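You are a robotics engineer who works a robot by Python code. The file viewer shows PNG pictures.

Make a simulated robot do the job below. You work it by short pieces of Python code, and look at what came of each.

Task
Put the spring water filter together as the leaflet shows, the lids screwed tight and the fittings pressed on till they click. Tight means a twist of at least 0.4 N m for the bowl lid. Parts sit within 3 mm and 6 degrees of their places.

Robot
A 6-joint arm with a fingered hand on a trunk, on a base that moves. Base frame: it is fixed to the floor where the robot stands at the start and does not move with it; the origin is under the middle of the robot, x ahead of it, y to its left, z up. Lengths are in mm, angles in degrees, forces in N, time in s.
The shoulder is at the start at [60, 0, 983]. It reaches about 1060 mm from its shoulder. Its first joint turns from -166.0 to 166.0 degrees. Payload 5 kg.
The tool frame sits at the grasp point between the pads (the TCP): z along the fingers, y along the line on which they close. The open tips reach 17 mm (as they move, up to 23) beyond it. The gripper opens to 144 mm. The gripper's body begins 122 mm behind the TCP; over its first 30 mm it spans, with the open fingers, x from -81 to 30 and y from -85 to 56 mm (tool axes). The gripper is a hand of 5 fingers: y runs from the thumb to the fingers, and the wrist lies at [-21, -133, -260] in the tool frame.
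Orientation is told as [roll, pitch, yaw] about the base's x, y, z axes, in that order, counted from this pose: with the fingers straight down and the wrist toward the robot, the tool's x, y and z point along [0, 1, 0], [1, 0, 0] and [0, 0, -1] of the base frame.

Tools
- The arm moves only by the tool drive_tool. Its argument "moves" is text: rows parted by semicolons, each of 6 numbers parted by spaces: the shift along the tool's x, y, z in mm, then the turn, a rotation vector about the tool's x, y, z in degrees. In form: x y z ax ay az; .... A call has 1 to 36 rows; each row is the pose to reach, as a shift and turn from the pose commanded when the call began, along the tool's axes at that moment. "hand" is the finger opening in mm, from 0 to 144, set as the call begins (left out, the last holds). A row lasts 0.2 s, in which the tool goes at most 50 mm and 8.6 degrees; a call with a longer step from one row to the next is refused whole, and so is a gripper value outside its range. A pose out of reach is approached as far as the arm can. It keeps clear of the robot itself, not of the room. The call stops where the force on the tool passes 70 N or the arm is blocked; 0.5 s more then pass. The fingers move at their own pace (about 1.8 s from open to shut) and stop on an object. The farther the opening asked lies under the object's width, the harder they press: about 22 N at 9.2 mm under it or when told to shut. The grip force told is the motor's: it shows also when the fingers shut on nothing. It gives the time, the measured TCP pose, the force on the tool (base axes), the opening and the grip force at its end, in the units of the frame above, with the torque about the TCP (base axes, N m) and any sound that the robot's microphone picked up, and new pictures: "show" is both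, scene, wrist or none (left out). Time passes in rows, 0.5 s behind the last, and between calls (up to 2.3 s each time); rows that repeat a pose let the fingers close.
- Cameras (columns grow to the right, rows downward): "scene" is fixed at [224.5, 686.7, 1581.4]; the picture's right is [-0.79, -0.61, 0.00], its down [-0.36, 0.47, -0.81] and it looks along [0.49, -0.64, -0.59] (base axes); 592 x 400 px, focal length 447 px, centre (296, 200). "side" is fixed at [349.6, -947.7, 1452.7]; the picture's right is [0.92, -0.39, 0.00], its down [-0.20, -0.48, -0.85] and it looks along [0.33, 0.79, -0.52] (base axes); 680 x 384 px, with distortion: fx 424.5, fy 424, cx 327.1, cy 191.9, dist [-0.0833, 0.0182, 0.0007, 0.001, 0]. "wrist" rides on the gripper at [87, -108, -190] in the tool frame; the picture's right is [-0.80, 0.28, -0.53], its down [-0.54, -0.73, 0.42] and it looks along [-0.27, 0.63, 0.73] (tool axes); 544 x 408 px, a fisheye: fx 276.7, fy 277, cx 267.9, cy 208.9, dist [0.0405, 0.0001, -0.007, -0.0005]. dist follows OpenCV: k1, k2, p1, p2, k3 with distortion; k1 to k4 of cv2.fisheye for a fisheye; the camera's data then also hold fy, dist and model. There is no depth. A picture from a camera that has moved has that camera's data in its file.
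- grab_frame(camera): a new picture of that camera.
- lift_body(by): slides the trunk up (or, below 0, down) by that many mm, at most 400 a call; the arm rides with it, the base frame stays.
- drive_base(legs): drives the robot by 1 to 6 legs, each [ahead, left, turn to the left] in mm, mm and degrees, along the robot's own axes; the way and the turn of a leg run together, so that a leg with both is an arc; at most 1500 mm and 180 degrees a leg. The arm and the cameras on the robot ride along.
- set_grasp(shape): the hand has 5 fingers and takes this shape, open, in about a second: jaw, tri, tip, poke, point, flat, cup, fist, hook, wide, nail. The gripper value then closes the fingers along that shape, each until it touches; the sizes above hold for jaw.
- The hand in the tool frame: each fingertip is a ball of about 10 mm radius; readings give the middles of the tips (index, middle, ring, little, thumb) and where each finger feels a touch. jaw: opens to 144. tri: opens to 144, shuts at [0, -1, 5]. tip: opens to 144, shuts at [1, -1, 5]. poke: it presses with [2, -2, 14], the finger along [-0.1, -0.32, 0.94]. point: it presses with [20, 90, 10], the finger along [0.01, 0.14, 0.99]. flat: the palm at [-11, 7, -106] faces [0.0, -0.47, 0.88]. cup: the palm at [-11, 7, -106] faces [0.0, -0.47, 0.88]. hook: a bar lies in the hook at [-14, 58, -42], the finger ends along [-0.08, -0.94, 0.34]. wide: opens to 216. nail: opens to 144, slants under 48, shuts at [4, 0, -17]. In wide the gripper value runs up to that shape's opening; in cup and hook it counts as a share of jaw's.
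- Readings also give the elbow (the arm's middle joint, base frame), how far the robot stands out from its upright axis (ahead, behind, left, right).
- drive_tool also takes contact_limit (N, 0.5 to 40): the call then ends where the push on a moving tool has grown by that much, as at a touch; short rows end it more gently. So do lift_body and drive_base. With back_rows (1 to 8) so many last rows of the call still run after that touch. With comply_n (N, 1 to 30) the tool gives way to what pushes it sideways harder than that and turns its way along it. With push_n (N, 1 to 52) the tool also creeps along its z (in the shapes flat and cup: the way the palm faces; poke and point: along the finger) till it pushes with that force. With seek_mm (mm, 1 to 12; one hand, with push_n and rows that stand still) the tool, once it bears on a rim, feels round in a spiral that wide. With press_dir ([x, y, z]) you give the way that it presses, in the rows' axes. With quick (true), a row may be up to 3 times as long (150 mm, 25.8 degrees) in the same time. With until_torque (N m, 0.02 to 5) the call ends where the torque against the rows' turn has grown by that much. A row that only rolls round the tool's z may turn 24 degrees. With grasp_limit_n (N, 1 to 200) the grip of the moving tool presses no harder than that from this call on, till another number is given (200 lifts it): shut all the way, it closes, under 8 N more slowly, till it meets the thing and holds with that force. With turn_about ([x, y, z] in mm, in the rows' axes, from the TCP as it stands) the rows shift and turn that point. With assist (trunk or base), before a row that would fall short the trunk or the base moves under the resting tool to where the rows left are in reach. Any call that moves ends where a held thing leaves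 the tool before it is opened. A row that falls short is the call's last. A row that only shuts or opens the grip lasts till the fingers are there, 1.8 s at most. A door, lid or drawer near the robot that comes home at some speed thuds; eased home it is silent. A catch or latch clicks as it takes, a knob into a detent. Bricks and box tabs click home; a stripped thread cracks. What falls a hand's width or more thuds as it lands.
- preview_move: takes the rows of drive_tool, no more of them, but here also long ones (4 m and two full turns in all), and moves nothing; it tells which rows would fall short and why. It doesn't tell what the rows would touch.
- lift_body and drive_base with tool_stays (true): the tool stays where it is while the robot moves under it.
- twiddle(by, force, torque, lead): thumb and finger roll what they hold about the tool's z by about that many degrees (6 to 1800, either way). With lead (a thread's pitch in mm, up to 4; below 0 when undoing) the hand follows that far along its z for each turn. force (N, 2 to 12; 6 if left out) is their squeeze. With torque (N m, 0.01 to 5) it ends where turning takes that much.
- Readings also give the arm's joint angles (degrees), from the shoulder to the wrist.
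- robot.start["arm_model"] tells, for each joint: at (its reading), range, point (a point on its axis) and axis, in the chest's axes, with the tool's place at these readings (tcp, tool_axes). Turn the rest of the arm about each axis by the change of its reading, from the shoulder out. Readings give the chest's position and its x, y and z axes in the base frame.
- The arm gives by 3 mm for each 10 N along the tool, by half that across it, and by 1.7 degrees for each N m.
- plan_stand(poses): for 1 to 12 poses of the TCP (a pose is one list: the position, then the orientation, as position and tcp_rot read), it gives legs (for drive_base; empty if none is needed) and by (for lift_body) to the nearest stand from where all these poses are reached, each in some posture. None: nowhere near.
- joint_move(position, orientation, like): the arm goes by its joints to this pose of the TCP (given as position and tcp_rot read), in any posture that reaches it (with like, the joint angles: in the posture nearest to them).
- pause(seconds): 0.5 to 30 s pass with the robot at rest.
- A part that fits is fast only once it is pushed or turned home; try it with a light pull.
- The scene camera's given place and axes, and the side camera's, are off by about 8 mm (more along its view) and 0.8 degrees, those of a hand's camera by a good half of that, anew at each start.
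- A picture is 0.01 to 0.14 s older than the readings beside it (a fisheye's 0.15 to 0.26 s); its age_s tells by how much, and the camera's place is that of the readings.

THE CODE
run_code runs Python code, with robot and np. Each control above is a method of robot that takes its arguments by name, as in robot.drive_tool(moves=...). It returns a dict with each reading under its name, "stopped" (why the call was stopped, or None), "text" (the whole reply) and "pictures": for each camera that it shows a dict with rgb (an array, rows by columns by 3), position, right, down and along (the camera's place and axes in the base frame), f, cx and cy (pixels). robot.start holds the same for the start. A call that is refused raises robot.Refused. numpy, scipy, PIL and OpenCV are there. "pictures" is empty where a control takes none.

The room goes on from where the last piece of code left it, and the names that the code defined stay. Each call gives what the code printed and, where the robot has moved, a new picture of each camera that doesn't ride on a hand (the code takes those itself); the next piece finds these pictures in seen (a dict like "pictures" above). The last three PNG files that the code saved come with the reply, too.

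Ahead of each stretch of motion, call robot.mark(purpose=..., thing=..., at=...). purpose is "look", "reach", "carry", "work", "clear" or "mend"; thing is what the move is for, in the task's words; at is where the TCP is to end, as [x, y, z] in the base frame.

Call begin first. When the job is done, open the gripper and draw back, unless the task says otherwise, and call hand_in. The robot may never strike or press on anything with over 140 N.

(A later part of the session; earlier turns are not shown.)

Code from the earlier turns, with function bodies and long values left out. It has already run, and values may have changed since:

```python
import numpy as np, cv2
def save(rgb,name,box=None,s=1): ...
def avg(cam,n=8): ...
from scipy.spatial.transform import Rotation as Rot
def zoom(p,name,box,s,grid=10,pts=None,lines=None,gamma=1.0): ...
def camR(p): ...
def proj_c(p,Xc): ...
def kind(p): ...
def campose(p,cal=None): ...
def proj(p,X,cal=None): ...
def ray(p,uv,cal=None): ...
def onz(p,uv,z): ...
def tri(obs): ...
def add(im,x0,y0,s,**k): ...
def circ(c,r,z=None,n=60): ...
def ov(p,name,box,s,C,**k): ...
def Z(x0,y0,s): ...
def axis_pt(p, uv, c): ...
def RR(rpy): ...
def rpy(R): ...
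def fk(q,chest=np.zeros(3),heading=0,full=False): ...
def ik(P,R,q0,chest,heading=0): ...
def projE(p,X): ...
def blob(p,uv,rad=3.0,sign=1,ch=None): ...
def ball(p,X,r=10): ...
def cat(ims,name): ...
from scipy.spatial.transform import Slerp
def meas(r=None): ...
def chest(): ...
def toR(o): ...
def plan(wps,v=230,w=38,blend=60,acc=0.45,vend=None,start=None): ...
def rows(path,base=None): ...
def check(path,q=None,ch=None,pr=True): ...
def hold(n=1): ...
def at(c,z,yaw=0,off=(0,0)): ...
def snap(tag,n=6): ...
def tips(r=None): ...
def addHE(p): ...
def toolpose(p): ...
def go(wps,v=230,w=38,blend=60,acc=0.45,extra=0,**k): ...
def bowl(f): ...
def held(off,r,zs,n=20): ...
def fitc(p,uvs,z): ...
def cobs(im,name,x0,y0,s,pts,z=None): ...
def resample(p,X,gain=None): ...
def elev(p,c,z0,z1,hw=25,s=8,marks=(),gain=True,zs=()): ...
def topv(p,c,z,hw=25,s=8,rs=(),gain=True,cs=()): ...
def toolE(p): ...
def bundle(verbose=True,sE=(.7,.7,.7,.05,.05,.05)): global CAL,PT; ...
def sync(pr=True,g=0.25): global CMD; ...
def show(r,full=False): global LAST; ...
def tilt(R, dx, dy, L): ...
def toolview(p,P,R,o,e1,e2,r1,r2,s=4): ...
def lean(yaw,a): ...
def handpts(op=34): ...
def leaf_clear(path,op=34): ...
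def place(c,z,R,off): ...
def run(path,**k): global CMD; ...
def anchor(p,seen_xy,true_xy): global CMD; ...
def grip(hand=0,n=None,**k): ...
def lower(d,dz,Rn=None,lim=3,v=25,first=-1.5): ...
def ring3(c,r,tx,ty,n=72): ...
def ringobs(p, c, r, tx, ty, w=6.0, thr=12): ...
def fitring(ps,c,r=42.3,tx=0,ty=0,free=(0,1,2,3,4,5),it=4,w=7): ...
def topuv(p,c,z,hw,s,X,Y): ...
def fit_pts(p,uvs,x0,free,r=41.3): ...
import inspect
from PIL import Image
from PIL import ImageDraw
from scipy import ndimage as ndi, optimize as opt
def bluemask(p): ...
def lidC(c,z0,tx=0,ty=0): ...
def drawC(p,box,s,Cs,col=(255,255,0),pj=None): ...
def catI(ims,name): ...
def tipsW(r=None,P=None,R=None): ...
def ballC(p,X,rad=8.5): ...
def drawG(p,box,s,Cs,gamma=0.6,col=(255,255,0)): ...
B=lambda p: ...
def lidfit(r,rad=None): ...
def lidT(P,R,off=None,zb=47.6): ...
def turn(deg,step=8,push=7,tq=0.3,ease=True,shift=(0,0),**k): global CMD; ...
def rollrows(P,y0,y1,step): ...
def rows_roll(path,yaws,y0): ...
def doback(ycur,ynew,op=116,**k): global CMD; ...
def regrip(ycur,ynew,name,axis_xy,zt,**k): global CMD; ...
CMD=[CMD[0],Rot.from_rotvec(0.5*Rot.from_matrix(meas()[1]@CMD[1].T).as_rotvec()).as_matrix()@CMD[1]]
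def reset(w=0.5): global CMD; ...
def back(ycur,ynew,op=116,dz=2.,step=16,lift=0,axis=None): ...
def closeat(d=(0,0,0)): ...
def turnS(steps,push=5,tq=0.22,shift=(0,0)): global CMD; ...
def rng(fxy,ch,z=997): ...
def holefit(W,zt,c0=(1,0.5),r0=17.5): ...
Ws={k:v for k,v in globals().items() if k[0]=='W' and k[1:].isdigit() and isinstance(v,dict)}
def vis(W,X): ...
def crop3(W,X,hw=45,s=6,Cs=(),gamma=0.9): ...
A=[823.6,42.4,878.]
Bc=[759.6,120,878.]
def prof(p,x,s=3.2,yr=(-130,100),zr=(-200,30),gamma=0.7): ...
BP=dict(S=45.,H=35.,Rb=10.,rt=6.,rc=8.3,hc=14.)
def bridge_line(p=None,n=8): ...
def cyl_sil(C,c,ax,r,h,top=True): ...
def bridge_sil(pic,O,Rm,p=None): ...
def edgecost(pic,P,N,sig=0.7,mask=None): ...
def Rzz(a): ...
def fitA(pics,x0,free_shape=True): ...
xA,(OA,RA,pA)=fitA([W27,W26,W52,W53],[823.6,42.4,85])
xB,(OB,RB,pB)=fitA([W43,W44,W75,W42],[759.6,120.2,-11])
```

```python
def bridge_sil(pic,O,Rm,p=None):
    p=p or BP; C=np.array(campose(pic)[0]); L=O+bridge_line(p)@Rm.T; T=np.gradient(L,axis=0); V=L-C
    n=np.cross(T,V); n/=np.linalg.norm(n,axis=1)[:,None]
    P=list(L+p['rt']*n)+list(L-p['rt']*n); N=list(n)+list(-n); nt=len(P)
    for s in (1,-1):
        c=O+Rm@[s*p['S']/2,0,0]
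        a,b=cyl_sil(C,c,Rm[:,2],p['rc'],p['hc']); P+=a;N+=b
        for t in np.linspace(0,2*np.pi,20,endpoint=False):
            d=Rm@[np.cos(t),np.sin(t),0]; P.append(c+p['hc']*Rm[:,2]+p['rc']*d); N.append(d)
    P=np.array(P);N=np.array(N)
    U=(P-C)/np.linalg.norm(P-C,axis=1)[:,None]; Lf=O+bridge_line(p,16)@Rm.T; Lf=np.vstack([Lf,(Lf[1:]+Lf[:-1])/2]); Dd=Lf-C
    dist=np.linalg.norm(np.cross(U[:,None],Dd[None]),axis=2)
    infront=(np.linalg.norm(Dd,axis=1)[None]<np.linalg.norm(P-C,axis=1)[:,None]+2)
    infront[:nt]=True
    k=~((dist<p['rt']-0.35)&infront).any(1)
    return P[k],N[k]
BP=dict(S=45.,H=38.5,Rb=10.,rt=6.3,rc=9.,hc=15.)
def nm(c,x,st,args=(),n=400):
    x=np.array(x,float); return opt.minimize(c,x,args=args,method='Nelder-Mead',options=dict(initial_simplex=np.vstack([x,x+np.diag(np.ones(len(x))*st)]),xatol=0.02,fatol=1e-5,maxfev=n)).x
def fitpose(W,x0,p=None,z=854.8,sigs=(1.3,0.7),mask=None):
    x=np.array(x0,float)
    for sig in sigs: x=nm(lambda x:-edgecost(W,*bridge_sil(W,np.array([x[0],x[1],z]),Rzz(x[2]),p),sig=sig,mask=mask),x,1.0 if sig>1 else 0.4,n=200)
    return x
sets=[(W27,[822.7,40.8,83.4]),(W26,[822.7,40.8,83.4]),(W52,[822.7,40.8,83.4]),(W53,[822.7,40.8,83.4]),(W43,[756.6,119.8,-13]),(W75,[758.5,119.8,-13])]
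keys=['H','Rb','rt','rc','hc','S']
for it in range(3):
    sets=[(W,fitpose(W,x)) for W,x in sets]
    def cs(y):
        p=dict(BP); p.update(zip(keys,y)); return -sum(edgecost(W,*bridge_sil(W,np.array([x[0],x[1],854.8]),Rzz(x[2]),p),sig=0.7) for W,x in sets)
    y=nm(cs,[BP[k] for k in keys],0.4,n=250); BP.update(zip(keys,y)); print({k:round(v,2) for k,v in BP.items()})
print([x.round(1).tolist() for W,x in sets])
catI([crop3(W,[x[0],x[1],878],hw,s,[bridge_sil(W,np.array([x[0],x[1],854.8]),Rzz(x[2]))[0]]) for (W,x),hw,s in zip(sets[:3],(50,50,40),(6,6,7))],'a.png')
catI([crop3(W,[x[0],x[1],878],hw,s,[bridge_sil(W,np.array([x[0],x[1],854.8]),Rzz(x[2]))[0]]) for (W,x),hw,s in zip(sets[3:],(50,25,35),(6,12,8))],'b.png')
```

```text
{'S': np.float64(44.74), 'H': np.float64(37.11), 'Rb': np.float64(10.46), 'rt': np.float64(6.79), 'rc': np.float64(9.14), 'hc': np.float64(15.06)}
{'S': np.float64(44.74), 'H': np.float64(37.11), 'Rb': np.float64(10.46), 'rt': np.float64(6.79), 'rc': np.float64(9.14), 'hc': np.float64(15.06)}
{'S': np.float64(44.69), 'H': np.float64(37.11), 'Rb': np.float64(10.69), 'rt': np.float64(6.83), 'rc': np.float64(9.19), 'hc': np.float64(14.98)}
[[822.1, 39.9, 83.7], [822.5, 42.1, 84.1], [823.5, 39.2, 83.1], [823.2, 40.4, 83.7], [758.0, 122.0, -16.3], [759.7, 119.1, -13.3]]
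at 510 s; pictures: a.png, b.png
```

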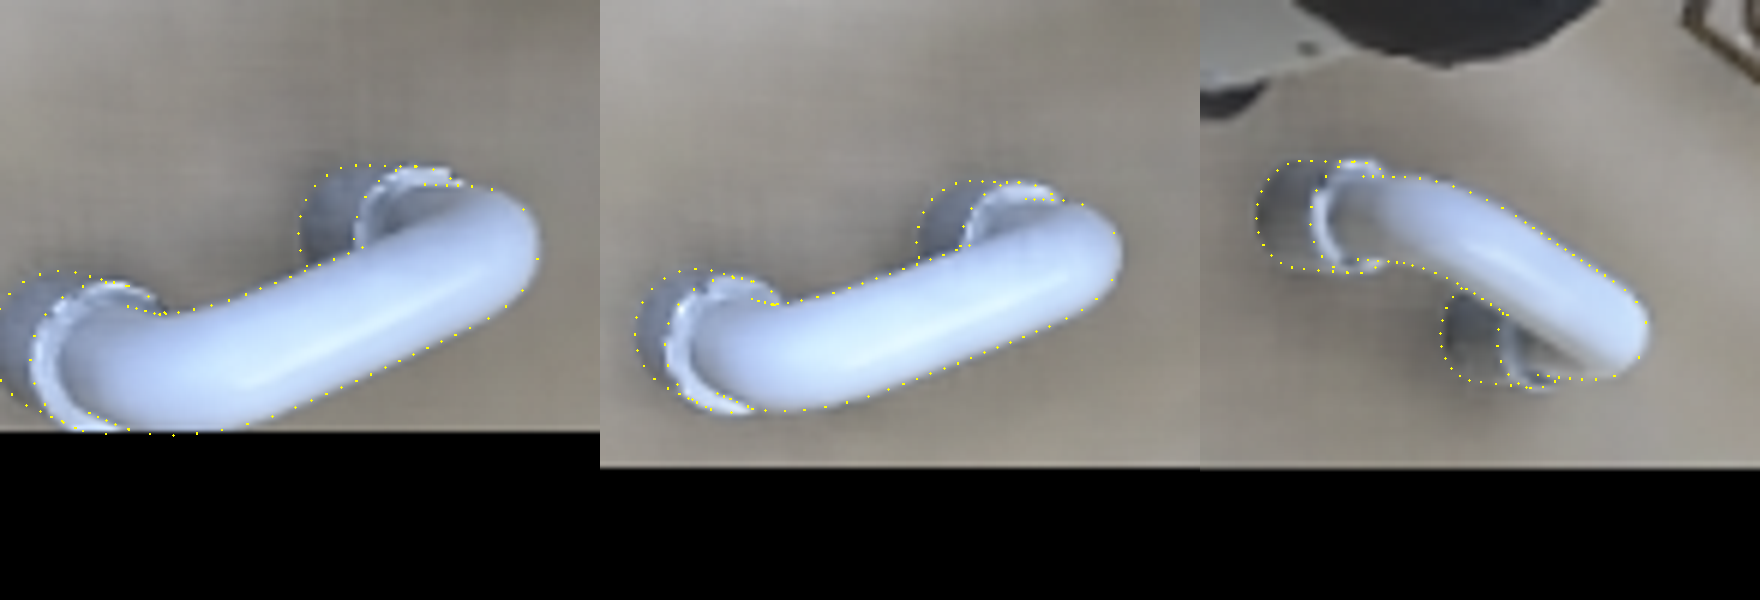

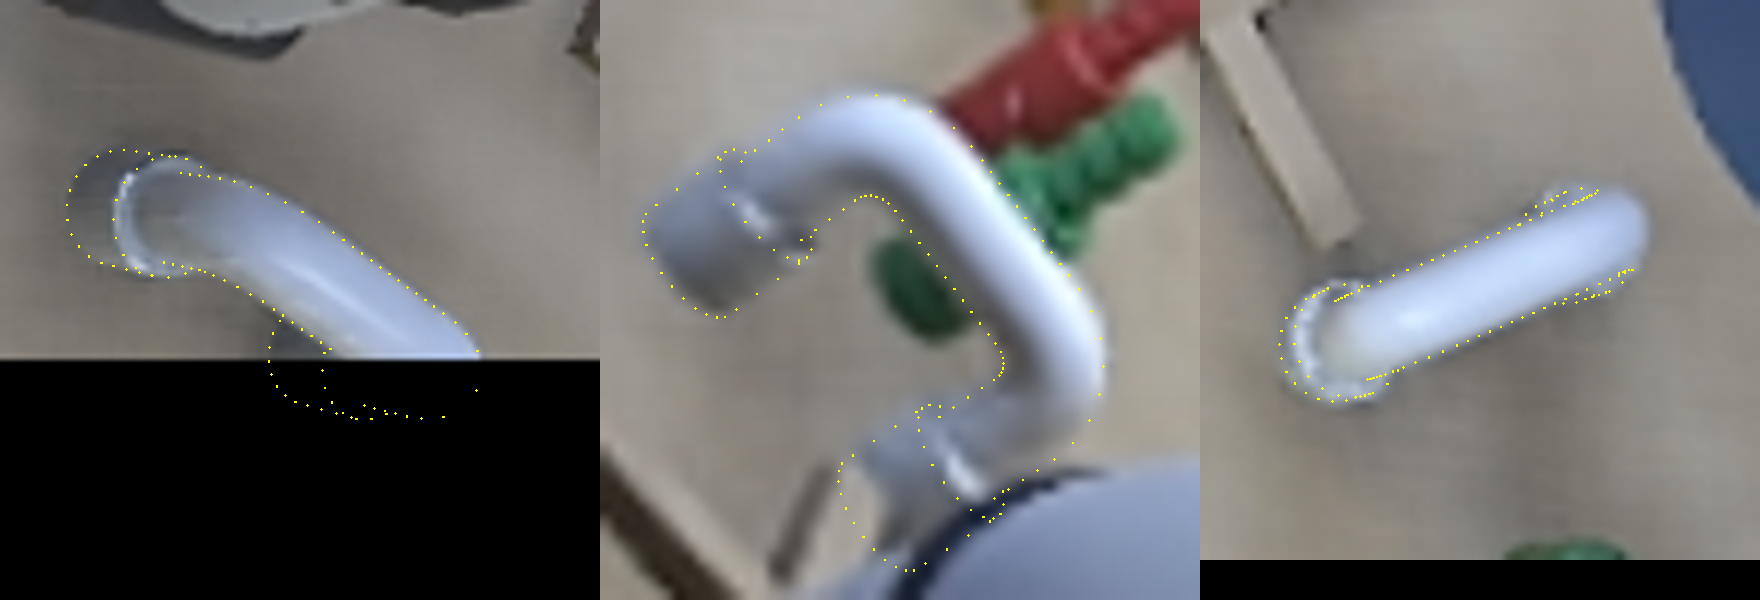

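```python
BP.update(S=45.,H=37.2,Rb=10.5,rt=6.7,rc=9.1,hc=15.)
def spheres(o):
    d=o-9; S=[]
    def cap(a,b,r0,r1,name,n=5):
        for t in np.linspace(0,1,n): S.append((np.array(a)*(1-t)+np.array(b)*t,r0*(1-t)+r1*t,name))
    for x,k,nmx in ((12.5,-2,'idx'),(-12.5,0,'mid')):
        tip=(x,o/2+10.3,6); dip=(x,35+0.48*d+k,-4); pip=(x,56+0.33*d+2*k,-41); mcp=(x,45,-108)
        cap(tip,dip,9,9.5,nmx+'1'); cap(dip,pip,9.5,10.5,nmx+'2'); cap(pip,mcp,10.5,12,nmx+'3',7); S.append((np.array([x,o/2+10.3,14.]),4,nmx+'nail'))
    tip=(0,-(o/2+11.5),4); ip=(0,-28-0.62*d,-27); mp=(3,-43-0.3*d,-75)
    cap(tip,ip,9.5,11,'th1'); cap(ip,mp,11,15,'th2'); cap(mp,(14,-38,-105),17,20,'thenar'); S.append((np.array([0,-(o/2+16),12.]),4,'thnail'))
    cap((-35,38,-105),(-35,25,-52),12,11,'ring'); cap((-35,25,-52),(-35,-5,-65),11,10,'ring2')
    cap((-60,24,-103),(-57,8,-52),12,11,'lit'); cap((-57,8,-52),(-54,-14,-72),11,10,'lit2')
    cap((-66,-40,-140),(-66,15,-108),16,16,'shell'); cap((-45,36,-122),(15,40,-122),16,17,'back'); cap((17,30,-122),(14,-50,-160),17,20,'side')
    cap((87,-108,-190),(20,-100,-200),25,20,'cam')
    return S
def cyl_d(X,c,r,z0,z1):
    dr=np.linalg.norm(X[:,:2]-np.array(c[:2]),axis=1)-r; dz=np.maximum(z0-X[:,2],X[:,2]-z1)
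    return np.where((dr>0)&(dz>0),np.hypot(dr,dz),np.maximum(dr,dz))
def bridge_d(X,c,yaw,z):
    L=np.array([c[0],c[1],z])+bridge_line(BP,10)@Rzz(yaw).T
    return np.linalg.norm(X[:,None]-L[None],axis=2).min(1)-BP['rt']
def nip_d(X,c,z): return np.minimum(cyl_d(X,c,9,z,z+30.5),cyl_d(X,c,5.5,z,z+51.5))
mid=lambda a,b:(PT[a][:2]+PT[b][:2])/2
OBS={}
for k in ('f0','f1','f2'):
    OBS[k]=lambda X,k=k:np.minimum.reduce([cyl_d(X,PT[k],46,940,1000.5),cyl_d(X,PT[k],24.5,940,1020),cyl_d(X,PT[k],37,860,945)])
OBS['A']=lambda X:bridge_d(X,(822.8,40.4),83.7,854.8); OBS['B']=lambda X:bridge_d(X,(759.5,119.5),-13.3,854.8)
OBS['grn']=lambda X:nip_d(X,PT['grn'],854.8); OBS['red']=lambda X:nip_d(X,PT['red'],854.8); OBS['ga']=lambda X:cyl_d(X,PT['ga'],19.5,854.8,885)
OBS['A2']=lambda X:bridge_d(X,mid('s2','s3'),83.7,868.5); OBS['B2']=lambda X:bridge_d(X,mid('s4','s5'),83.7,868.5)
OBS['ga2']=lambda X:cyl_d(X,PT['s1'],19.5,868.5,899); OBS['red2']=lambda X:nip_d(X,PT['s6'],868.5); OBS['grn2']=lambda X:nip_d(X,PT['s0'],868.5)
def clear(poses,o,names,pr=True):
    S=spheres(o); L=np.array([s[0] for s in S]); r=np.array([s[1] for s in S]); out={}
    for i,(P,R) in enumerate(poses):
        X=P+L@R.T
        for n in names:
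            d=OBS[n](X)-r; k=np.argmin(d)
            if n not in out or d[k]<out[n][0]: out[n]=(round(float(d[k]),1),S[k][2],i)
    out=sorted(out.items(),key=lambda a:a[1][0])
    if pr: print('   ',out[:3])
    return out
def tcpfor(X,R,off): return np.array(X,float)-R@np.array(off,float)
def up(P,R,h=130): return [(P+[0,0,z],R) for z in np.arange(0,h,8)]
print(rpy(lean(0,15)), lean(0,15)[:,2])
lids=['f0','f1','f2']
for ln in (10,15,20):
  print('lean',ln)
  for sx in (0,-3):
    R=lean(-6.3,ln); P=tcpfor([*mid('s2','s3'),905.7],R,(sx,-0.8,5)); print(' A place',sx,end=''); clear(up(P,R),24,lids)
  for sx in (0,3):
    R=lean(76.7,ln); P=tcpfor([759.5,119.5,892],R,(sx,-0.8,5)); print(' B pick 77',sx,end=''); clear(up(P,R),26,['grn','red'])
    R=lean(-6.3,ln); P=tcpfor([*mid('s4','s5'),905.7],R,(sx,-0.8,5)); print(' B place',sx,end=''); clear(up(P,R),24,lids+['A2'])
  R=lean(-103.3,ln); P=tcpfor([759.5,119.5,892],R,(0,-0.8,5)); print(' B pick -103',end=''); clear(up(P,R),26,['grn','red'])
  R=lean(-6.3,ln); P=tcpfor([822.8,40.4,892],R,(0,-0.8,5)); print(' A pick',end=''); clear(up(P,R),28,['grn','red','B'])
```

```text
[  0. -15.   0.] [ 0.26  0.   -0.97]
lean 10
 A place 0    [('f1', (3.1, 'mid2', 4)), ('f0', (20.6, 'idx2', 5)), ('f2', (90.4, 'shell', 0))]
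 A place -3    [('f1', (5.2, 'mid2', 5)), ('f0', (18.2, 'idx2', 0)), ('f2', (92.6, 'shell', 0))]
 B pick 77 0    [('grn', (0.3, 'th1', 0)), ('red', (50.7, 'th2', 0))]
 B place 0    [('f1', (6.0, 'idx2', 0)), ('f2', (18.5, 'mid2', 0)), ('A2', (58.7, 'idx1', 0))]
 B pick 77 3    [('grn', (1.8, 'th1', 0)), ('red', (50.7, 'th2', 0))]
 B place 3    [('f1', (8.0, 'idx2', 5)), ('f2', (16.1, 'mid2', 0)), ('A2', (61.6, 'idx1', 0))]
 B pick -103    [('grn', (-2.8, 'mid1', 0)), ('red', (53.5, 'mid2', 0))]
 A pick    [('grn', (30.3, 'th2', 0)), ('red', (40.9, 'th1', 0)), ('B', (55.9, 'th1', 0))]
lean 15
 A place 0    [('f1', (7.0, 'mid2', 4)), ('f0', (23.8, 'idx2', 4)), ('f2', (97.0, 'shell', 0))]
 A place -3    [('f1', (8.9, 'mid2', 4)), ('f0', (21.5, 'idx2', 0)), ('f2', (99.1, 'shell', 0))]
 B pick 77 0    [('grn', (-2.7, 'th1', 0)), ('red', (44.9, 'th2', 0))]
 B place 0    [('f1', (10.0, 'idx2', 4)), ('f2', (21.6, 'mid2', 0)), ('A2', (59.0, 'idx1', 0))]
 B pick 77 3    [('grn', (-1.3, 'th1', 0)), ('red', (44.9, 'th2', 0))]
 B place 3    [('f1', (11.8, 'idx2', 4)), ('f2', (19.3, 'mid2', 0)), ('A2', (61.8, 'idx1', 0))]
 B pick -103    [('grn', (0.2, 'mid1', 0)), ('red', (57.0, 'mid2', 0))]
 A pick    [('grn', (25.9, 'th2', 0)), ('red', (37.6, 'th2', 0)), ('B', (55.1, 'th1', 0))]
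lean 20
 A place 0    [('f1', (11.3, 'mid2', 3)), ('f0', (27.4, 'idx2', 4)), ('f2', (103.8, 'shell', 0))]
 A place -3    [('f1', (13.1, 'mid2', 3)), ('f0', (25.2, 'idx2', 0)), ('f2', (105.8, 'shell', 0))]
 B pick 77 0    [('grn', (-6.5, 'th1', 0)), ('red', (39.0, 'th2', 0))]
 B place 0    [('f1', (14.3, 'idx2', 0)), ('f2', (25.2, 'mid2', 3)), ('A2', (59.2, 'idx1', 0))]
 B pick 77 3    [('grn', (-4.4, 'th1', 0)), ('red', (38.9, 'th2', 0))]
 B place 3    [('f1', (16.0, 'idx2', 0)), ('f2', (23.0, 'mid2', 3)), ('A2', (62.0, 'idx1', 0))]
 B pick -103    [('grn', (3.7, 'mid1', 0)), ('red', (59.8, 'mid1', 0))]
 A pick    [('grn', (21.9, 'th2', 0)), ('red', (34.6, 'th2', 0)), ('B', (54.1, 'th1', 0))]
at 510 s; pictures: none, as the robot has not moved
```

```python
def pr(path,Q=None):
    for i,(p,Rr) in enumerate(path): print(p.round(0),rpy(Rr).round(0),'' if Q is None else Q[i+1][[0,1,3,4,5,6]].round(0))
for ln in (12,16):
    RA_=lean(-6.3,ln); PA=tcpfor([822.8,40.4,892],RA_,(-3,-0.8,5)); PA2=tcpfor([*mid('s2','s3'),905.7],RA_,(-3,-0.8,5))
    clear(up(PA2,RA_),21,lids)
    P0=CMD[0].copy()
    w1=[(P0+[0,0,72],lean(-126,0),25),((690,-250,1068),lean(-80,2),90),(PA+[-15,-30,110],lean(-14,ln-2),50),(PA+[0,0,30],RA_)]
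    p1=plan(w1,v=230,w=40); Q1=check(p1); print(leaf_clear(p1,100).min())
    if ln==16: pr(p1,Q1)
    w2=[(PA+[0,0,60],RA_,30),((600,-130,985),None,80),(PA2+[-25,30,62],None,25),(PA2+[0,0,50],RA_,15),(PA2+[0,0,20],RA_)]
    p2=plan(w2,v=200,start=(PA,RA_)); Q2=check(p2,q=ik(PA,RA_,Q1[-1],chest())[0]); clear(p2,14,lids+['grn','red','ga','B'])
    if ln==16: pr(p2,Q2)
```

```text
[('f1', (7.3, 'mid2', 0)), ('f0', (20.1, 'idx2', 0)), ('f2', (95.2, 'shell', 0))]
rows 20 err 0.0 maxstep [ 5.  5.  0.  7. 10.  7. 11.] min q5 20 min q3 78 end [-16.  11.   0. 118. -81.  20.  86.]
68.0
rows 17 err 13.1 maxstep [10.  8.  0.  6. 25.  7. 30.] min q5 12 min q3 117 end [  55.  -12.    0.  143.   62.   42. -118.]
    [('f1', (9.0, 'mid2', 16)), ('f0', (13.4, 'mid2', 11)), ('grn', (38.6, 'th2', 0))]
    [('f1', (10.4, 'mid2', 0)), ('f0', (22.9, 'idx2', 4)), ('f2', (100.5, 'shell', 0))]
rows 20 err 0.0 maxstep [ 5.  5.  0.  7. 14.  8. 14.] min q5 21 min q3 78 end [ -16.   11.    0.  121. -102.   21.  106.]
71.0
[ 635. -517. 1006.] [  -0.    0. -131.] [ 33.  27.  79. -67.  99.  75.]
[ 635. -517. 1036.] [  -0.    0. -128.] [ 33.  25.  78. -68. 100.  71.]
[ 640. -495. 1068.] [   0.   -0. -123.] [ 31.  21.  79. -68. 100.  67.]
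[ 649. -451. 1068.] [   0.   -0. -115.] [ 26.  15.  87. -67.  96.  68.]
[ 658. -406. 1068.] [   0.   -1. -107.] [ 22.  11.  93. -66.  91.  68.]
[ 667. -362. 1068.] [   0.   -1. -100.] [ 17.   7.  98. -65.  88.  68.]
[ 676. -318. 1068.] [  0.  -1. -92.] [ 12.   4. 102. -65.  85.  67.]
[ 688. -274. 1065.] [  0.  -2. -84.] [  7.   1. 105. -64.  82.  67.]
[ 700. -236. 1061.] [  0.  -3. -76.] [  3.  -0. 107. -64.  78.  67.]
[ 711. -205. 1057.] [  1.  -4. -69.] [ -1.  -2. 110. -64.  73.  67.]
[ 724. -174. 1050.] [  1.  -5. -61.] [ -4.  -3. 112. -64.  68.  68.]
[ 738. -143. 1043.] [  2.  -7. -53.] [ -7.  -3. 114. -64.  62.  68.]
[ 751. -113. 1036.] [  2.  -8. -46.] [ -9.  -3. 116. -65.  56.  69.]
[ 765.  -82. 1029.] [  2. -10. -38.] [-11.  -2. 117. -65.  50.  69.]
[ 778.  -52. 1022.] [  1. -11. -30.] [-13.  -1. 118. -66.  44.  70.]
[ 792.  -22. 1015.] [  1. -13. -22.] [-15.   0. 118. -67.  37.  70.]
[804.   6. 999.] [  0. -14. -14.] [-15.   2. 118. -70.  30.  73.]
[816.  29. 964.] [  0. -15. -10.] [-16.   7. 119. -83.  24.  87.]
[821.  40. 936.] [  0. -16.  -7.] [-16.  10. 121. -97.  22. 101.]
[823.  43. 927.] [ -0. -16.  -6.] [ -16.   11.  121. -102.   21.  106.]
rows 17 err 24.1 maxstep [11.  7.  0.  6. 41.  8. 48.] min q5 8 min q3 121 end [  58.  -12.    0.  145.   70.   45. -128.]
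    [('f1', (12.1, 'mid2', 15)), ('f0', (15.9, 'mid2', 11)), ('grn', (35.0, 'th2', 0))]
[823.  43. 906.] [ -0. -16.  -6.] [ -16.   13.  122. -111.   22.  115.]
[822.  43. 932.] [ -0. -16.  -6.] [ -16.   10.  121. -100.   21.  104.]
[805.  29. 959.] [ -0. -16.  -6.] [-15.   5. 123. -91.  20.  94.]
[774.   6. 963.] [ -0. -16.  -6.] [-13.  -1. 129. -92.  18.  95.]
[744. -18. 967.] [ -0. -16.  -6.] [-10.  -7. 134. -91.  15.  93.]
[713. -42. 971.] [ -0. -16.  -6.] [ -7. -13. 139. -86.  12.  88.]
[683. -65. 975.] [ -0. -16.  -6.] [ -3. -19. 144. -74.   9.  75.]
[653. -89. 978.] [ -0. -16.  -6.] [  2. -25. 147. -32.   8.  31.]
[ 625. -116.  981.] [ -0. -16.  -6.] [  9. -28. 147.   8.  14. -17.]
[ 601. -147.  982.] [ -0. -16.  -6.] [ 19. -30. 147.  27.  22. -45.]
[ 581. -180.  981.] [ -0. -16.  -6.] [ 29. -31. 147.  38.  30. -67.]
[ 566. -216.  979.] [ -0. -16.  -6.] [ 40. -29. 147.  46.  38. -85.]
[ 552. -252.  976.] [ -0. -16.  -6.] [ 49. -27. 147.  51.  44. -99.]
[ 540. -288.  973.] [ -0. -16.  -6.] [  57.  -24.  147.   55.   48. -111.]
[ 554. -321.  962.] [ -0. -16.  -6.] [  58.  -17.  144.   62.   47. -119.]
[ 559. -327.  939.] [ -0. -16.  -6.] [  58.  -13.  145.   67.   46. -125.]
[ 559. -327.  931.] [ -0. -16.  -6.] [  58.  -12.  145.   70.   45. -128.]
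at 510 s; pictures: none, as the robot has not moved
```

```python
import time
def K(X,yaw,ln,off=(0,-0.8,5)):
    R=lean(yaw,ln); return (tcpfor(X,R,off),R)
kA=K([822.8,40.4,892],-6.3,14,(-3,-.8,5)); kA2=K([*mid('s2','s3'),905.7],-6.3,14,(-3,-.8,5))
kB=K([759.5,119.5,892],76.7,7,(5,-.8,5)); kB2=K([*mid('s4','s5'),905.7],-6.3,7,(5,-.8,5))
kG=K([*PT['ga'][:2],880],-60,1); kG2=K([*PT['s1'][:2],894],-60,1)
kR=K([*PT['red'][:2],894],-60,1); kR2=K([*PT['s6'][:2],908],-60,1)
kN=K([*PT['grn'][:2],894],-90,1); kN2=K([*PT['s0'][:2],908],-135,1)
seq=[kA,kA2,kB,kB2,kG,kG2,kR,kR2,kN,kN2]
def seqposes():
    L=[]
    for a,b in zip(seq[:-1],seq[1:]):
        sl=Slerp([0,1],Rot.from_matrix([a[1],b[1]])); L.append(a)
        for t in np.linspace(0,1,9):
            p=a[0]*(1-t)+b[0]*t+[0,0,70]
            if p[1]<-150: p[0]=min(p[0],575+0.108*(p[1]+200))
            L.append((p,sl(t).as_matrix()))
    return L+[seq[-1]]
LP=seqposes(); t0=time.time()
for bx,by in [(142,-79),(80,-79),(20,-79),(80,0),(20,0),(80,80),(80,-160),(20,-160)]:
  for dz in (0,-120,-220):
    ch=np.array([bx,by,1043.+dz]); q=np.array([-16,10,0,110,-50,35,50.]); Q=[];E=[]
    for p,R in LP:
        q,e=ik(p,R,q,ch); Q.append(q);E.append(e)
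    Q=np.array(Q); print(bx,by,dz,'err %.0f'%max(E),'q3 %.0f..%.0f'%(Q[:,3].min(),Q[:,3].max()),'q5 %.0f..%.0f'%(Q[:,5].min(),Q[:,5].max()),'q1 %.0f..%.0f'%(Q[:,1].min(),Q[:,1].max()),'q4 %.0f..%.0f'%(Q[:,4].min(),Q[:,4].max()),'q6 %.0f..%.0f'%(Q[:,6].min(),Q[:,6].max()),'maxstep',np.abs(np.diff(Q,axis=0)).max().round(0))
print(time.time()-t0)
```

```text
142 -79 0 err 20 q3 85..147 q5 5..111 q1 -30..31 q4 -106..71 q6 -129..114 maxstep 86.0
142 -79 -120 err 0 q3 72..139 q5 25..134 q1 -41..25 q4 -79..45 q6 -114..96 maxstep 33.0
142 -79 -220 err 0 q3 54..124 q5 37..164 q1 -39..26 q4 -105..31 q6 -108..75 maxstep 28.0
80 -79 0 err 0 q3 70..145 q5 5..114 q1 -23..40 q4 -95..79 q6 -126..111 maxstep 80.0
80 -79 -120 err 0 q3 55..133 q5 25..137 q1 -30..35 q4 -84..48 q6 -112..93 maxstep 29.0
80 -79 -220 err 6 q3 33..119 q5 37..164 q1 -30..40 q4 -114..31 q6 -107..72 maxstep 28.0
20 -79 0 err 0 q3 51..137 q5 6..120 q1 -12..50 q4 -80..83 q6 -122..106 maxstep 56.0
20 -79 -120 err 0 q3 24..126 q5 25..152 q1 -20..54 q4 -102..48 q6 -110..89 maxstep 33.0
20 -79 -220 err 25 q3 12..113 q5 40..164 q1 -21..56 q4 -116..30 q6 -105..64 maxstep 40.0
80 0 0 err 0 q3 78..139 q5 5..109 q1 -15..35 q4 -107..70 q6 -127..109 maxstep 56.0
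80 0 -120 err 0 q3 65..128 q5 18..130 q1 -22..29 q4 -78..47 q6 -120..89 maxstep 26.0
80 0 -220 err 0 q3 45..114 q5 33..156 q1 -23..33 q4 -101..33 q6 -115..70 maxstep 23.0
20 0 0 err 0 q3 62..132 q5 7..115 q1 -7..45 q4 -79..73 q6 -123..102 maxstep 45.0
20 0 -120 err 0 q3 44..121 q5 21..137 q1 -14..42 q4 -85..48 q6 -117..85 maxstep 25.0
20 0 -220 err 10 q3 12..108 q5 35..164 q1 -15..54 q4 -117..32 q6 -113..63 maxstep 38.0
80 80 0 err 80 q3 78..134 q5 -88..105 q1 -9..37 q4 -164..-8 q6 -10..172 maxstep 104.0
80 80 -120 err 0 q3 63..120 q5 15..124 q1 -14..31 q4 -77..44 q6 -127..84 maxstep 25.0
80 80 -220 err 0 q3 41..107 q5 30..146 q1 -15..34 q4 -95..33 q6 -124..66 maxstep 22.0
80 -160 0 err 5 q3 57..147 q5 9..124 q1 -26..47 q4 -88..88 q6 -122..115 maxstep 69.0
80 -160 -120 err 0 q3 37..138 q5 27..154 q1 -34..46 q4 -100..44 q6 -104..97 maxstep 30.0
80 -160 -220 err 24 q3 29..126 q5 43..164 q1 -34..47 q4 -113..25 q6 -99..72 maxstep 28.0
20 -160 0 err 0 q3 28..140 q5 5..139 q1 -15..61 q4 -88..97 q6 -125..110 maxstep 64.0
20 -160 -120 err 18 q3 12..131 q5 27..164 q1 -23..66 q4 -113..44 q6 -102..92 maxstep 33.0
20 -160 -220 err 45 q3 12..120 q5 41..164 q1 -24..58 q4 -116..23 q6 -97..61 maxstep 39.0
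116.1321759223938
at 510 s; pictures: none, as the robot has not moved
```

```python
P0=CMD[0].copy()
robot.mark(purpose='clear',thing='third lid',at=(P0+[0,0,60]).round(0).tolist())
path=hold(1)+plan([(P0+[0,0,58],lean(-129,0))],v=170,acc=0.25)
r=run(path,hand=105)
reset(0.5); P0=CMD[0].copy()
PA,RA_=kA
robot.mark(purpose='reach',thing='first bridge',at=PA.round(0).tolist())
wps=[(P0+[8,45,14],lean(-121,0),30),((690,-250,1068),lean(-80,2),90),(PA+[0,0,156],RA_)]
path=plan(wps,v=230,w=40); Q=check(path); print(leaf_clear(path,100).min()); clear(path,60,lids)
r=go(wps,v=230,w=40,hand=28)
r=robot.lift_body(by=-120); show(r)
reset(0.5)
snap(81,4)
x=fitpose(W81,[822.8,40.4,83.7]); print(x)
crop3(W81,[822.8,40.4,885],70,6,[bridge_sil(W81,np.array([x[0],x[1],854.8]),Rzz(x[2]))[0]]).save('a.png')
Image.fromarray(W81['rgb']).resize((1088,816),Image.LANCZOS).save('b.png')
```

```text
ok | t=512.1 position=[633.9, -517.3, 1053.2] tcp_rot=[-0.1, -0.3, -130.3] contact_f=[-0.2, 0.0, 0.0] wrist_tor=[-0.01, -0.03, -0.01] opening=105.6 grip_forc=0.0 {}
    reset [ 634.5 -517.2 1053. ] [  -0.1    -0.21 -130.29]
rows 18 err 0.0 maxstep [5. 5. 0. 6. 3. 6. 4.] min q5 29 min q3 75 end [-16.   2.   0. 111. -52.  29.  49.]
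81.0
    [('f2', (20.0, 'idxnail', 0)), ('f1', (30.2, 'midnail', 4)), ('f0', (30.5, 'thnail', 5))]
ok | t=516.7 position=[821.5, 43.1, 1055.5] tcp_rot=[0.2, -14.3, -6.4] contact_f=[-0.2, -0.5, -0.3] wrist_tor=[0.03, 0.02, 0.03] opening=26.7 grip_forc=0.0 {}
    cmd [ 822.7   43.4 1053. ] [ -0.  -14.   -6.3] | cam-cmd [-1.4  0.1  2.5] [ 0.09 -0.32 -0.09] read-cmd [-1.2 -0.3  2.5]
ok | t=518.8 position=[820.8, 43.6, 935.1] tcp_rot=[0.1, -14.3, -6.4] contact_f=[-0.2, 0.0, -0.1] wrist_tor=[0.01, -0.01, 0.01] opening=26.7 grip_forc=0.0 {}
    reset [821.   43.6 935. ] [  0.12 -14.3   -6.42]
[824.39  40.58  85.2 ]
at 519 s; pictures: scene, side, a.png, b.png
```

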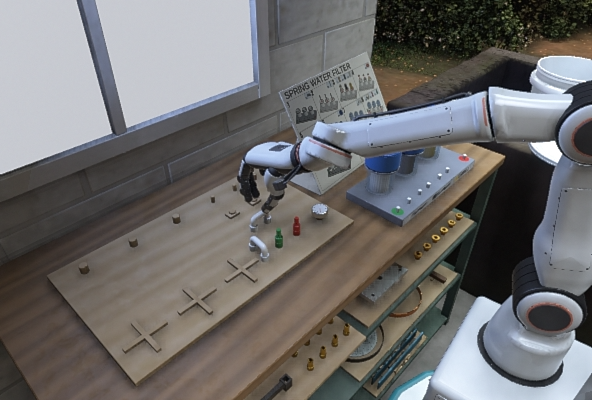

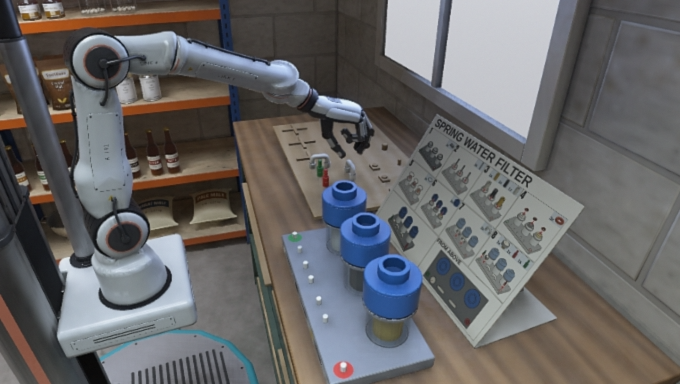

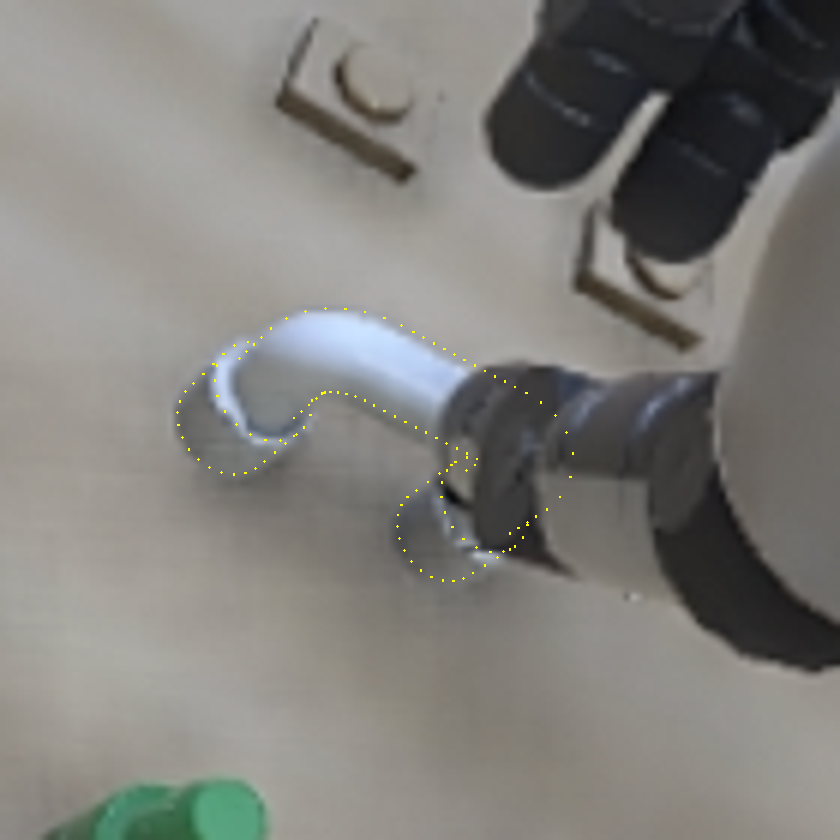

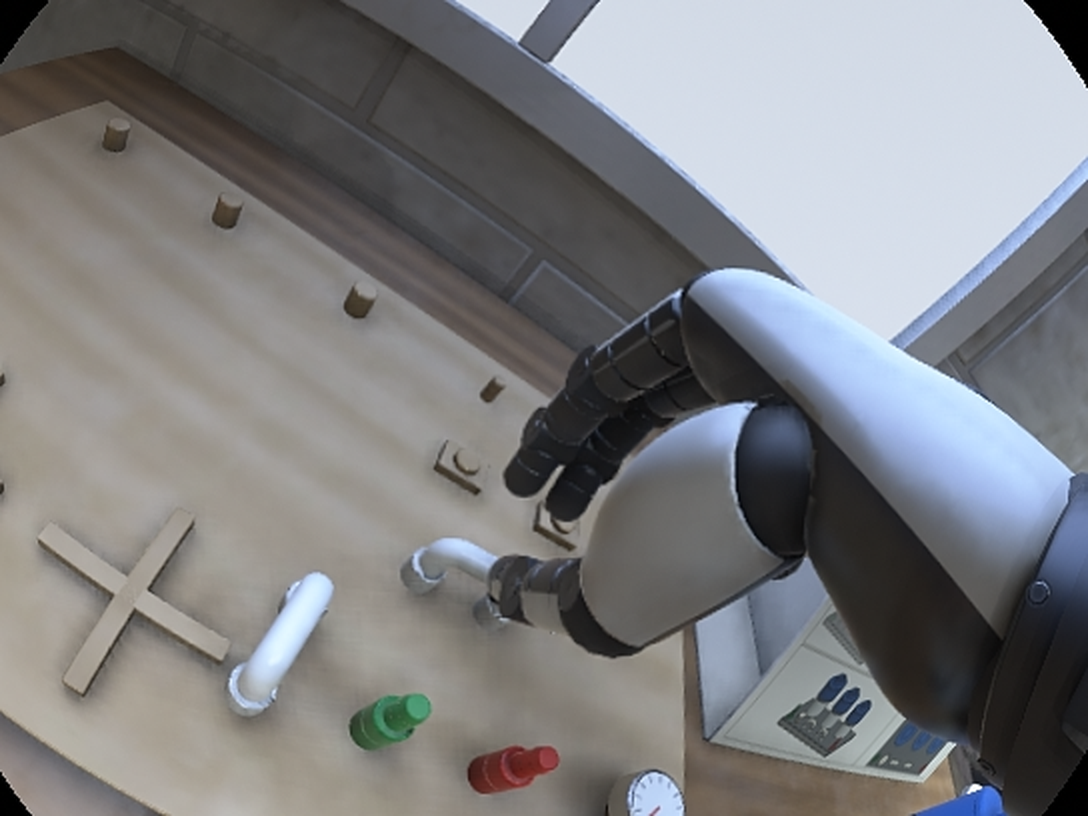

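```python
xB=fitpose(W81,[759.5,119.5,-13.3]); print('B',xB)
RA_=lean(-6,14); PA=tcpfor([823.4,40.5,892.5],RA_,(-2.5,-0.6,5))
r=go([(PA+[0,0,22],RA_),(PA,RA_)],v=70,blend=8)
snap(82,4)
thumbmask=lambda W:(lambda a:np.asarray(ndi.map_coordinates(ndi.minimum_filter(np.asarray(W['f32'])[...,2],3),[a[:,1],a[:,0]],order=0))>55)
x=fitpose(W82,[823.4,40.5,84],mask=thumbmask(W82)); print(x)
P,R=toolpose(W82); print('bar in tool',R.T@(np.array([x[0],x[1],892])-P))
crop3(W82,[822.8,40.4,885],60,7,[bridge_sil(W82,np.array([x[0],x[1],854.8]),Rzz(x[2]))[0]]).save('a.png')
T=tipsW(); B=lambda p:[ballC(p,T[i]) for i in (0,1,4)]
catI([crop3(S82,[822.8,40.4,885],25,14,B(S82)+[bridge_sil(S82,np.array([823.4,40.5,854.8]),Rzz(84))[0]],gamma=0.7),crop3(D82,[822.8,40.4,885],25,14,B(D82)+[bridge_sil(D82,np.array([823.4,40.5,854.8]),Rzz(84))[0]],gamma=0.7)],'b.png')
```

```text
B [758.99 120.31 -12.33]
ok | t=520.0 position=[824.2, 42.7, 898.1] tcp_rot=[-0.2, -13.8, -5.8] contact_f=[0.0, 0.5, 0.6] wrist_tor=[0.01, -0.03, 0.01] opening=26.7 grip_forc=0.0 {}
    cmd [823.   43.1 897.5] [  0. -14.  -6.] | cam-cmd [ 0.6 -0.9  0.1] [-0.32  0.17  0.04] read-cmd [ 1.2 -0.4  0.6]
[822.38  40.62  85.4 ]
bar in tool [-1.62 -2.44  5.22]
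at 520 s; pictures: scene, side, a.png, b.png
```

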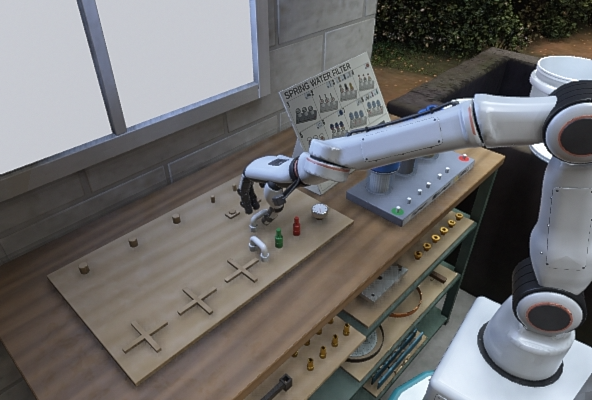

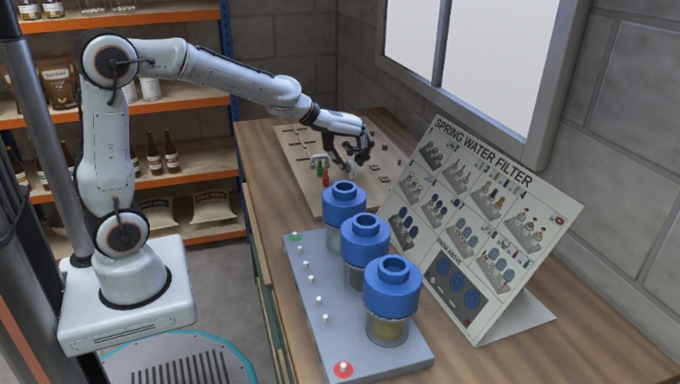

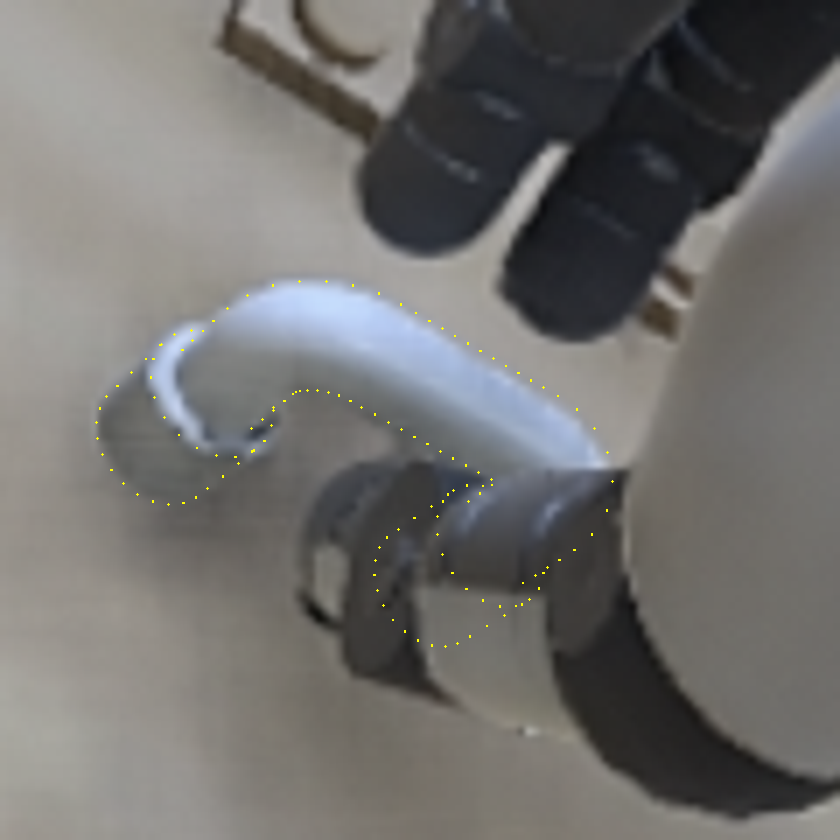

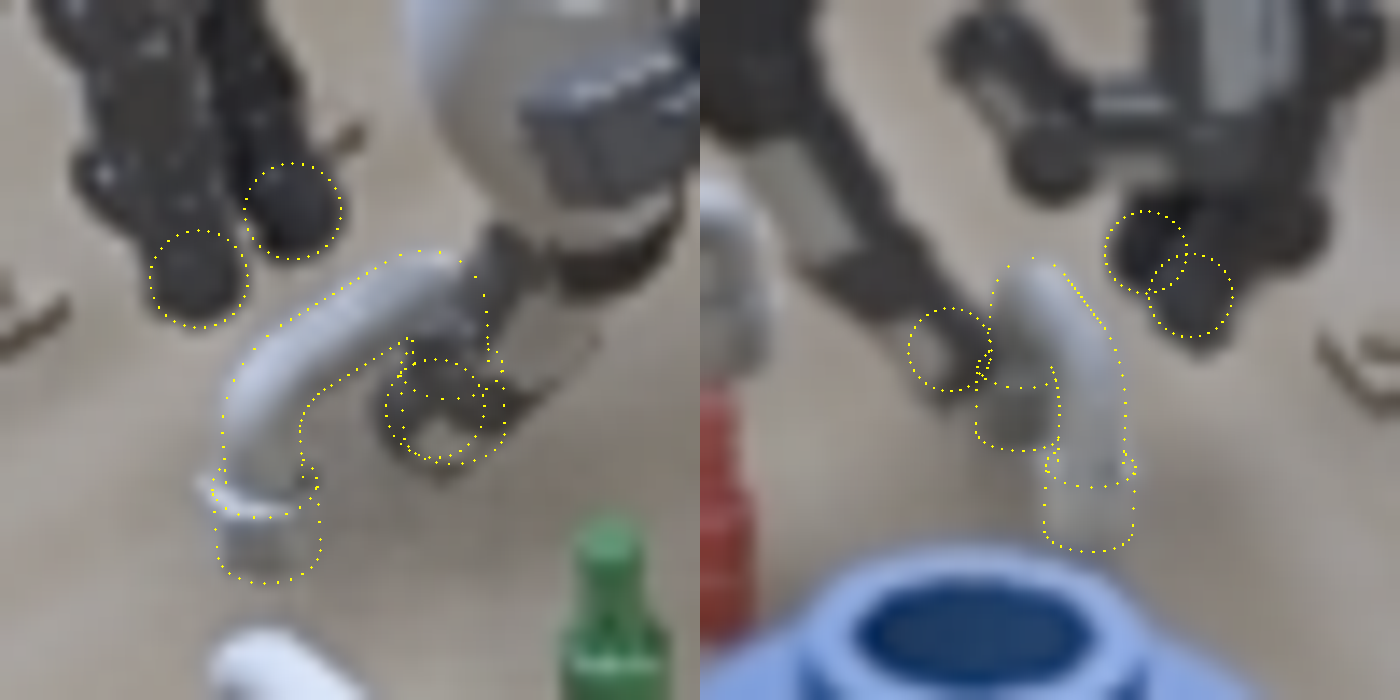

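```python
Pn=CMD[0]+[-1.2,0.1,0]
r=run([(Pn,CMD[1])]*5,hand=0); print(r['fingertips'])
snap(83,4)
def inhand(W,T0,sigs=(1.0,0.7),mask=None,free=(0,1,2,3,4,5),prior=(3,1,1,4,1.5,1.5),wt=0.004):
    """T0=(bar centre in tool, bridge axes in tool); returns the refined pair"""
    P,R=toolpose(W); mask=mask or thumbmask(W)
    def pose(x):
        d=np.zeros(6); d[list(free)]=x
        Rb=Rot.from_rotvec(np.radians(d[3:])).as_matrix()@T0[1]; c=T0[0]+d[:3]
        return c,Rb,d
    def cost(x,sig):
        c,Rb,d=pose(x); Rw=R@Rb; O=P+R@c-BP['H']*Rw[:,2]
        return -edgecost(W,*bridge_sil(W,O,Rw),sig=sig,mask=mask)+wt*np.sum((d/np.array(prior))**2)
    x=np.zeros(len(free))
    for sig in sigs: x=nm(cost,x,np.array([1,.7,.7,2,1,1.])[list(free)]*(1 if sig>0.8 else 0.4),args=(sig,),n=500)
    c,Rb,d=pose(x); print('    in hand',c.round(2),'change',d.round(2)); return c,Rb
def world(W,T):
    P,R=toolpose(W); Rw=R@T[1]; return P+R@T[0]-BP['H']*Rw[:,2],Rw
P,R=toolpose(W83)
TA0=(np.array([-1.6,-1.0,5.2]),R.T@Rzz(84.6))
TA=inhand(W83,TA0)
O,Rw=world(W83,TA); print(O.round(1),Rot.from_matrix(Rw).as_euler('xyz',degrees=True).round(1))
catI([crop3(W82,[822.8,40.4,885],55,7,[bridge_sil(W82,np.array([x[0],x[1],854.8]),Rzz(x[2]))[0]]),crop3(W83,[821.8,40.4,885],55,7,[bridge_sil(W83,O,Rw)[0]])],'a.png')
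```

```text
ok | t=521.5 position=[823.3, 45.0, 896.4] tcp_rot=[-0.4, -13.7, -5.8] contact_f=[0.1, -0.9, 0.3] wrist_tor=[0.0, -0.02, -0.04] opening=10.9 grip_forc=22.4 {'mean force': [-0.05, 0.04, 0.16], 'touch': [[12.5, 5.9, 4.2], [-13.1, 7.2, 4.4], None, None, [0.0, -8.7, 5.2]]}
[[11.7, 14.3, 5.6], [-12.2, 13.4, 4.9], [-36.0, -10.7, -85.5], [-50.5, -10.1, -94.4], [-0.1, -15.7, 3.9]]
    in hand [-3.51 -0.25  4.46] change [-1.91  0.75 -0.74  0.79  0.49  0.7 ]
[823.2  41.7 854.6] [ 0.8 -0.6 84. ]
at 521 s; pictures: scene, side, a.png
```

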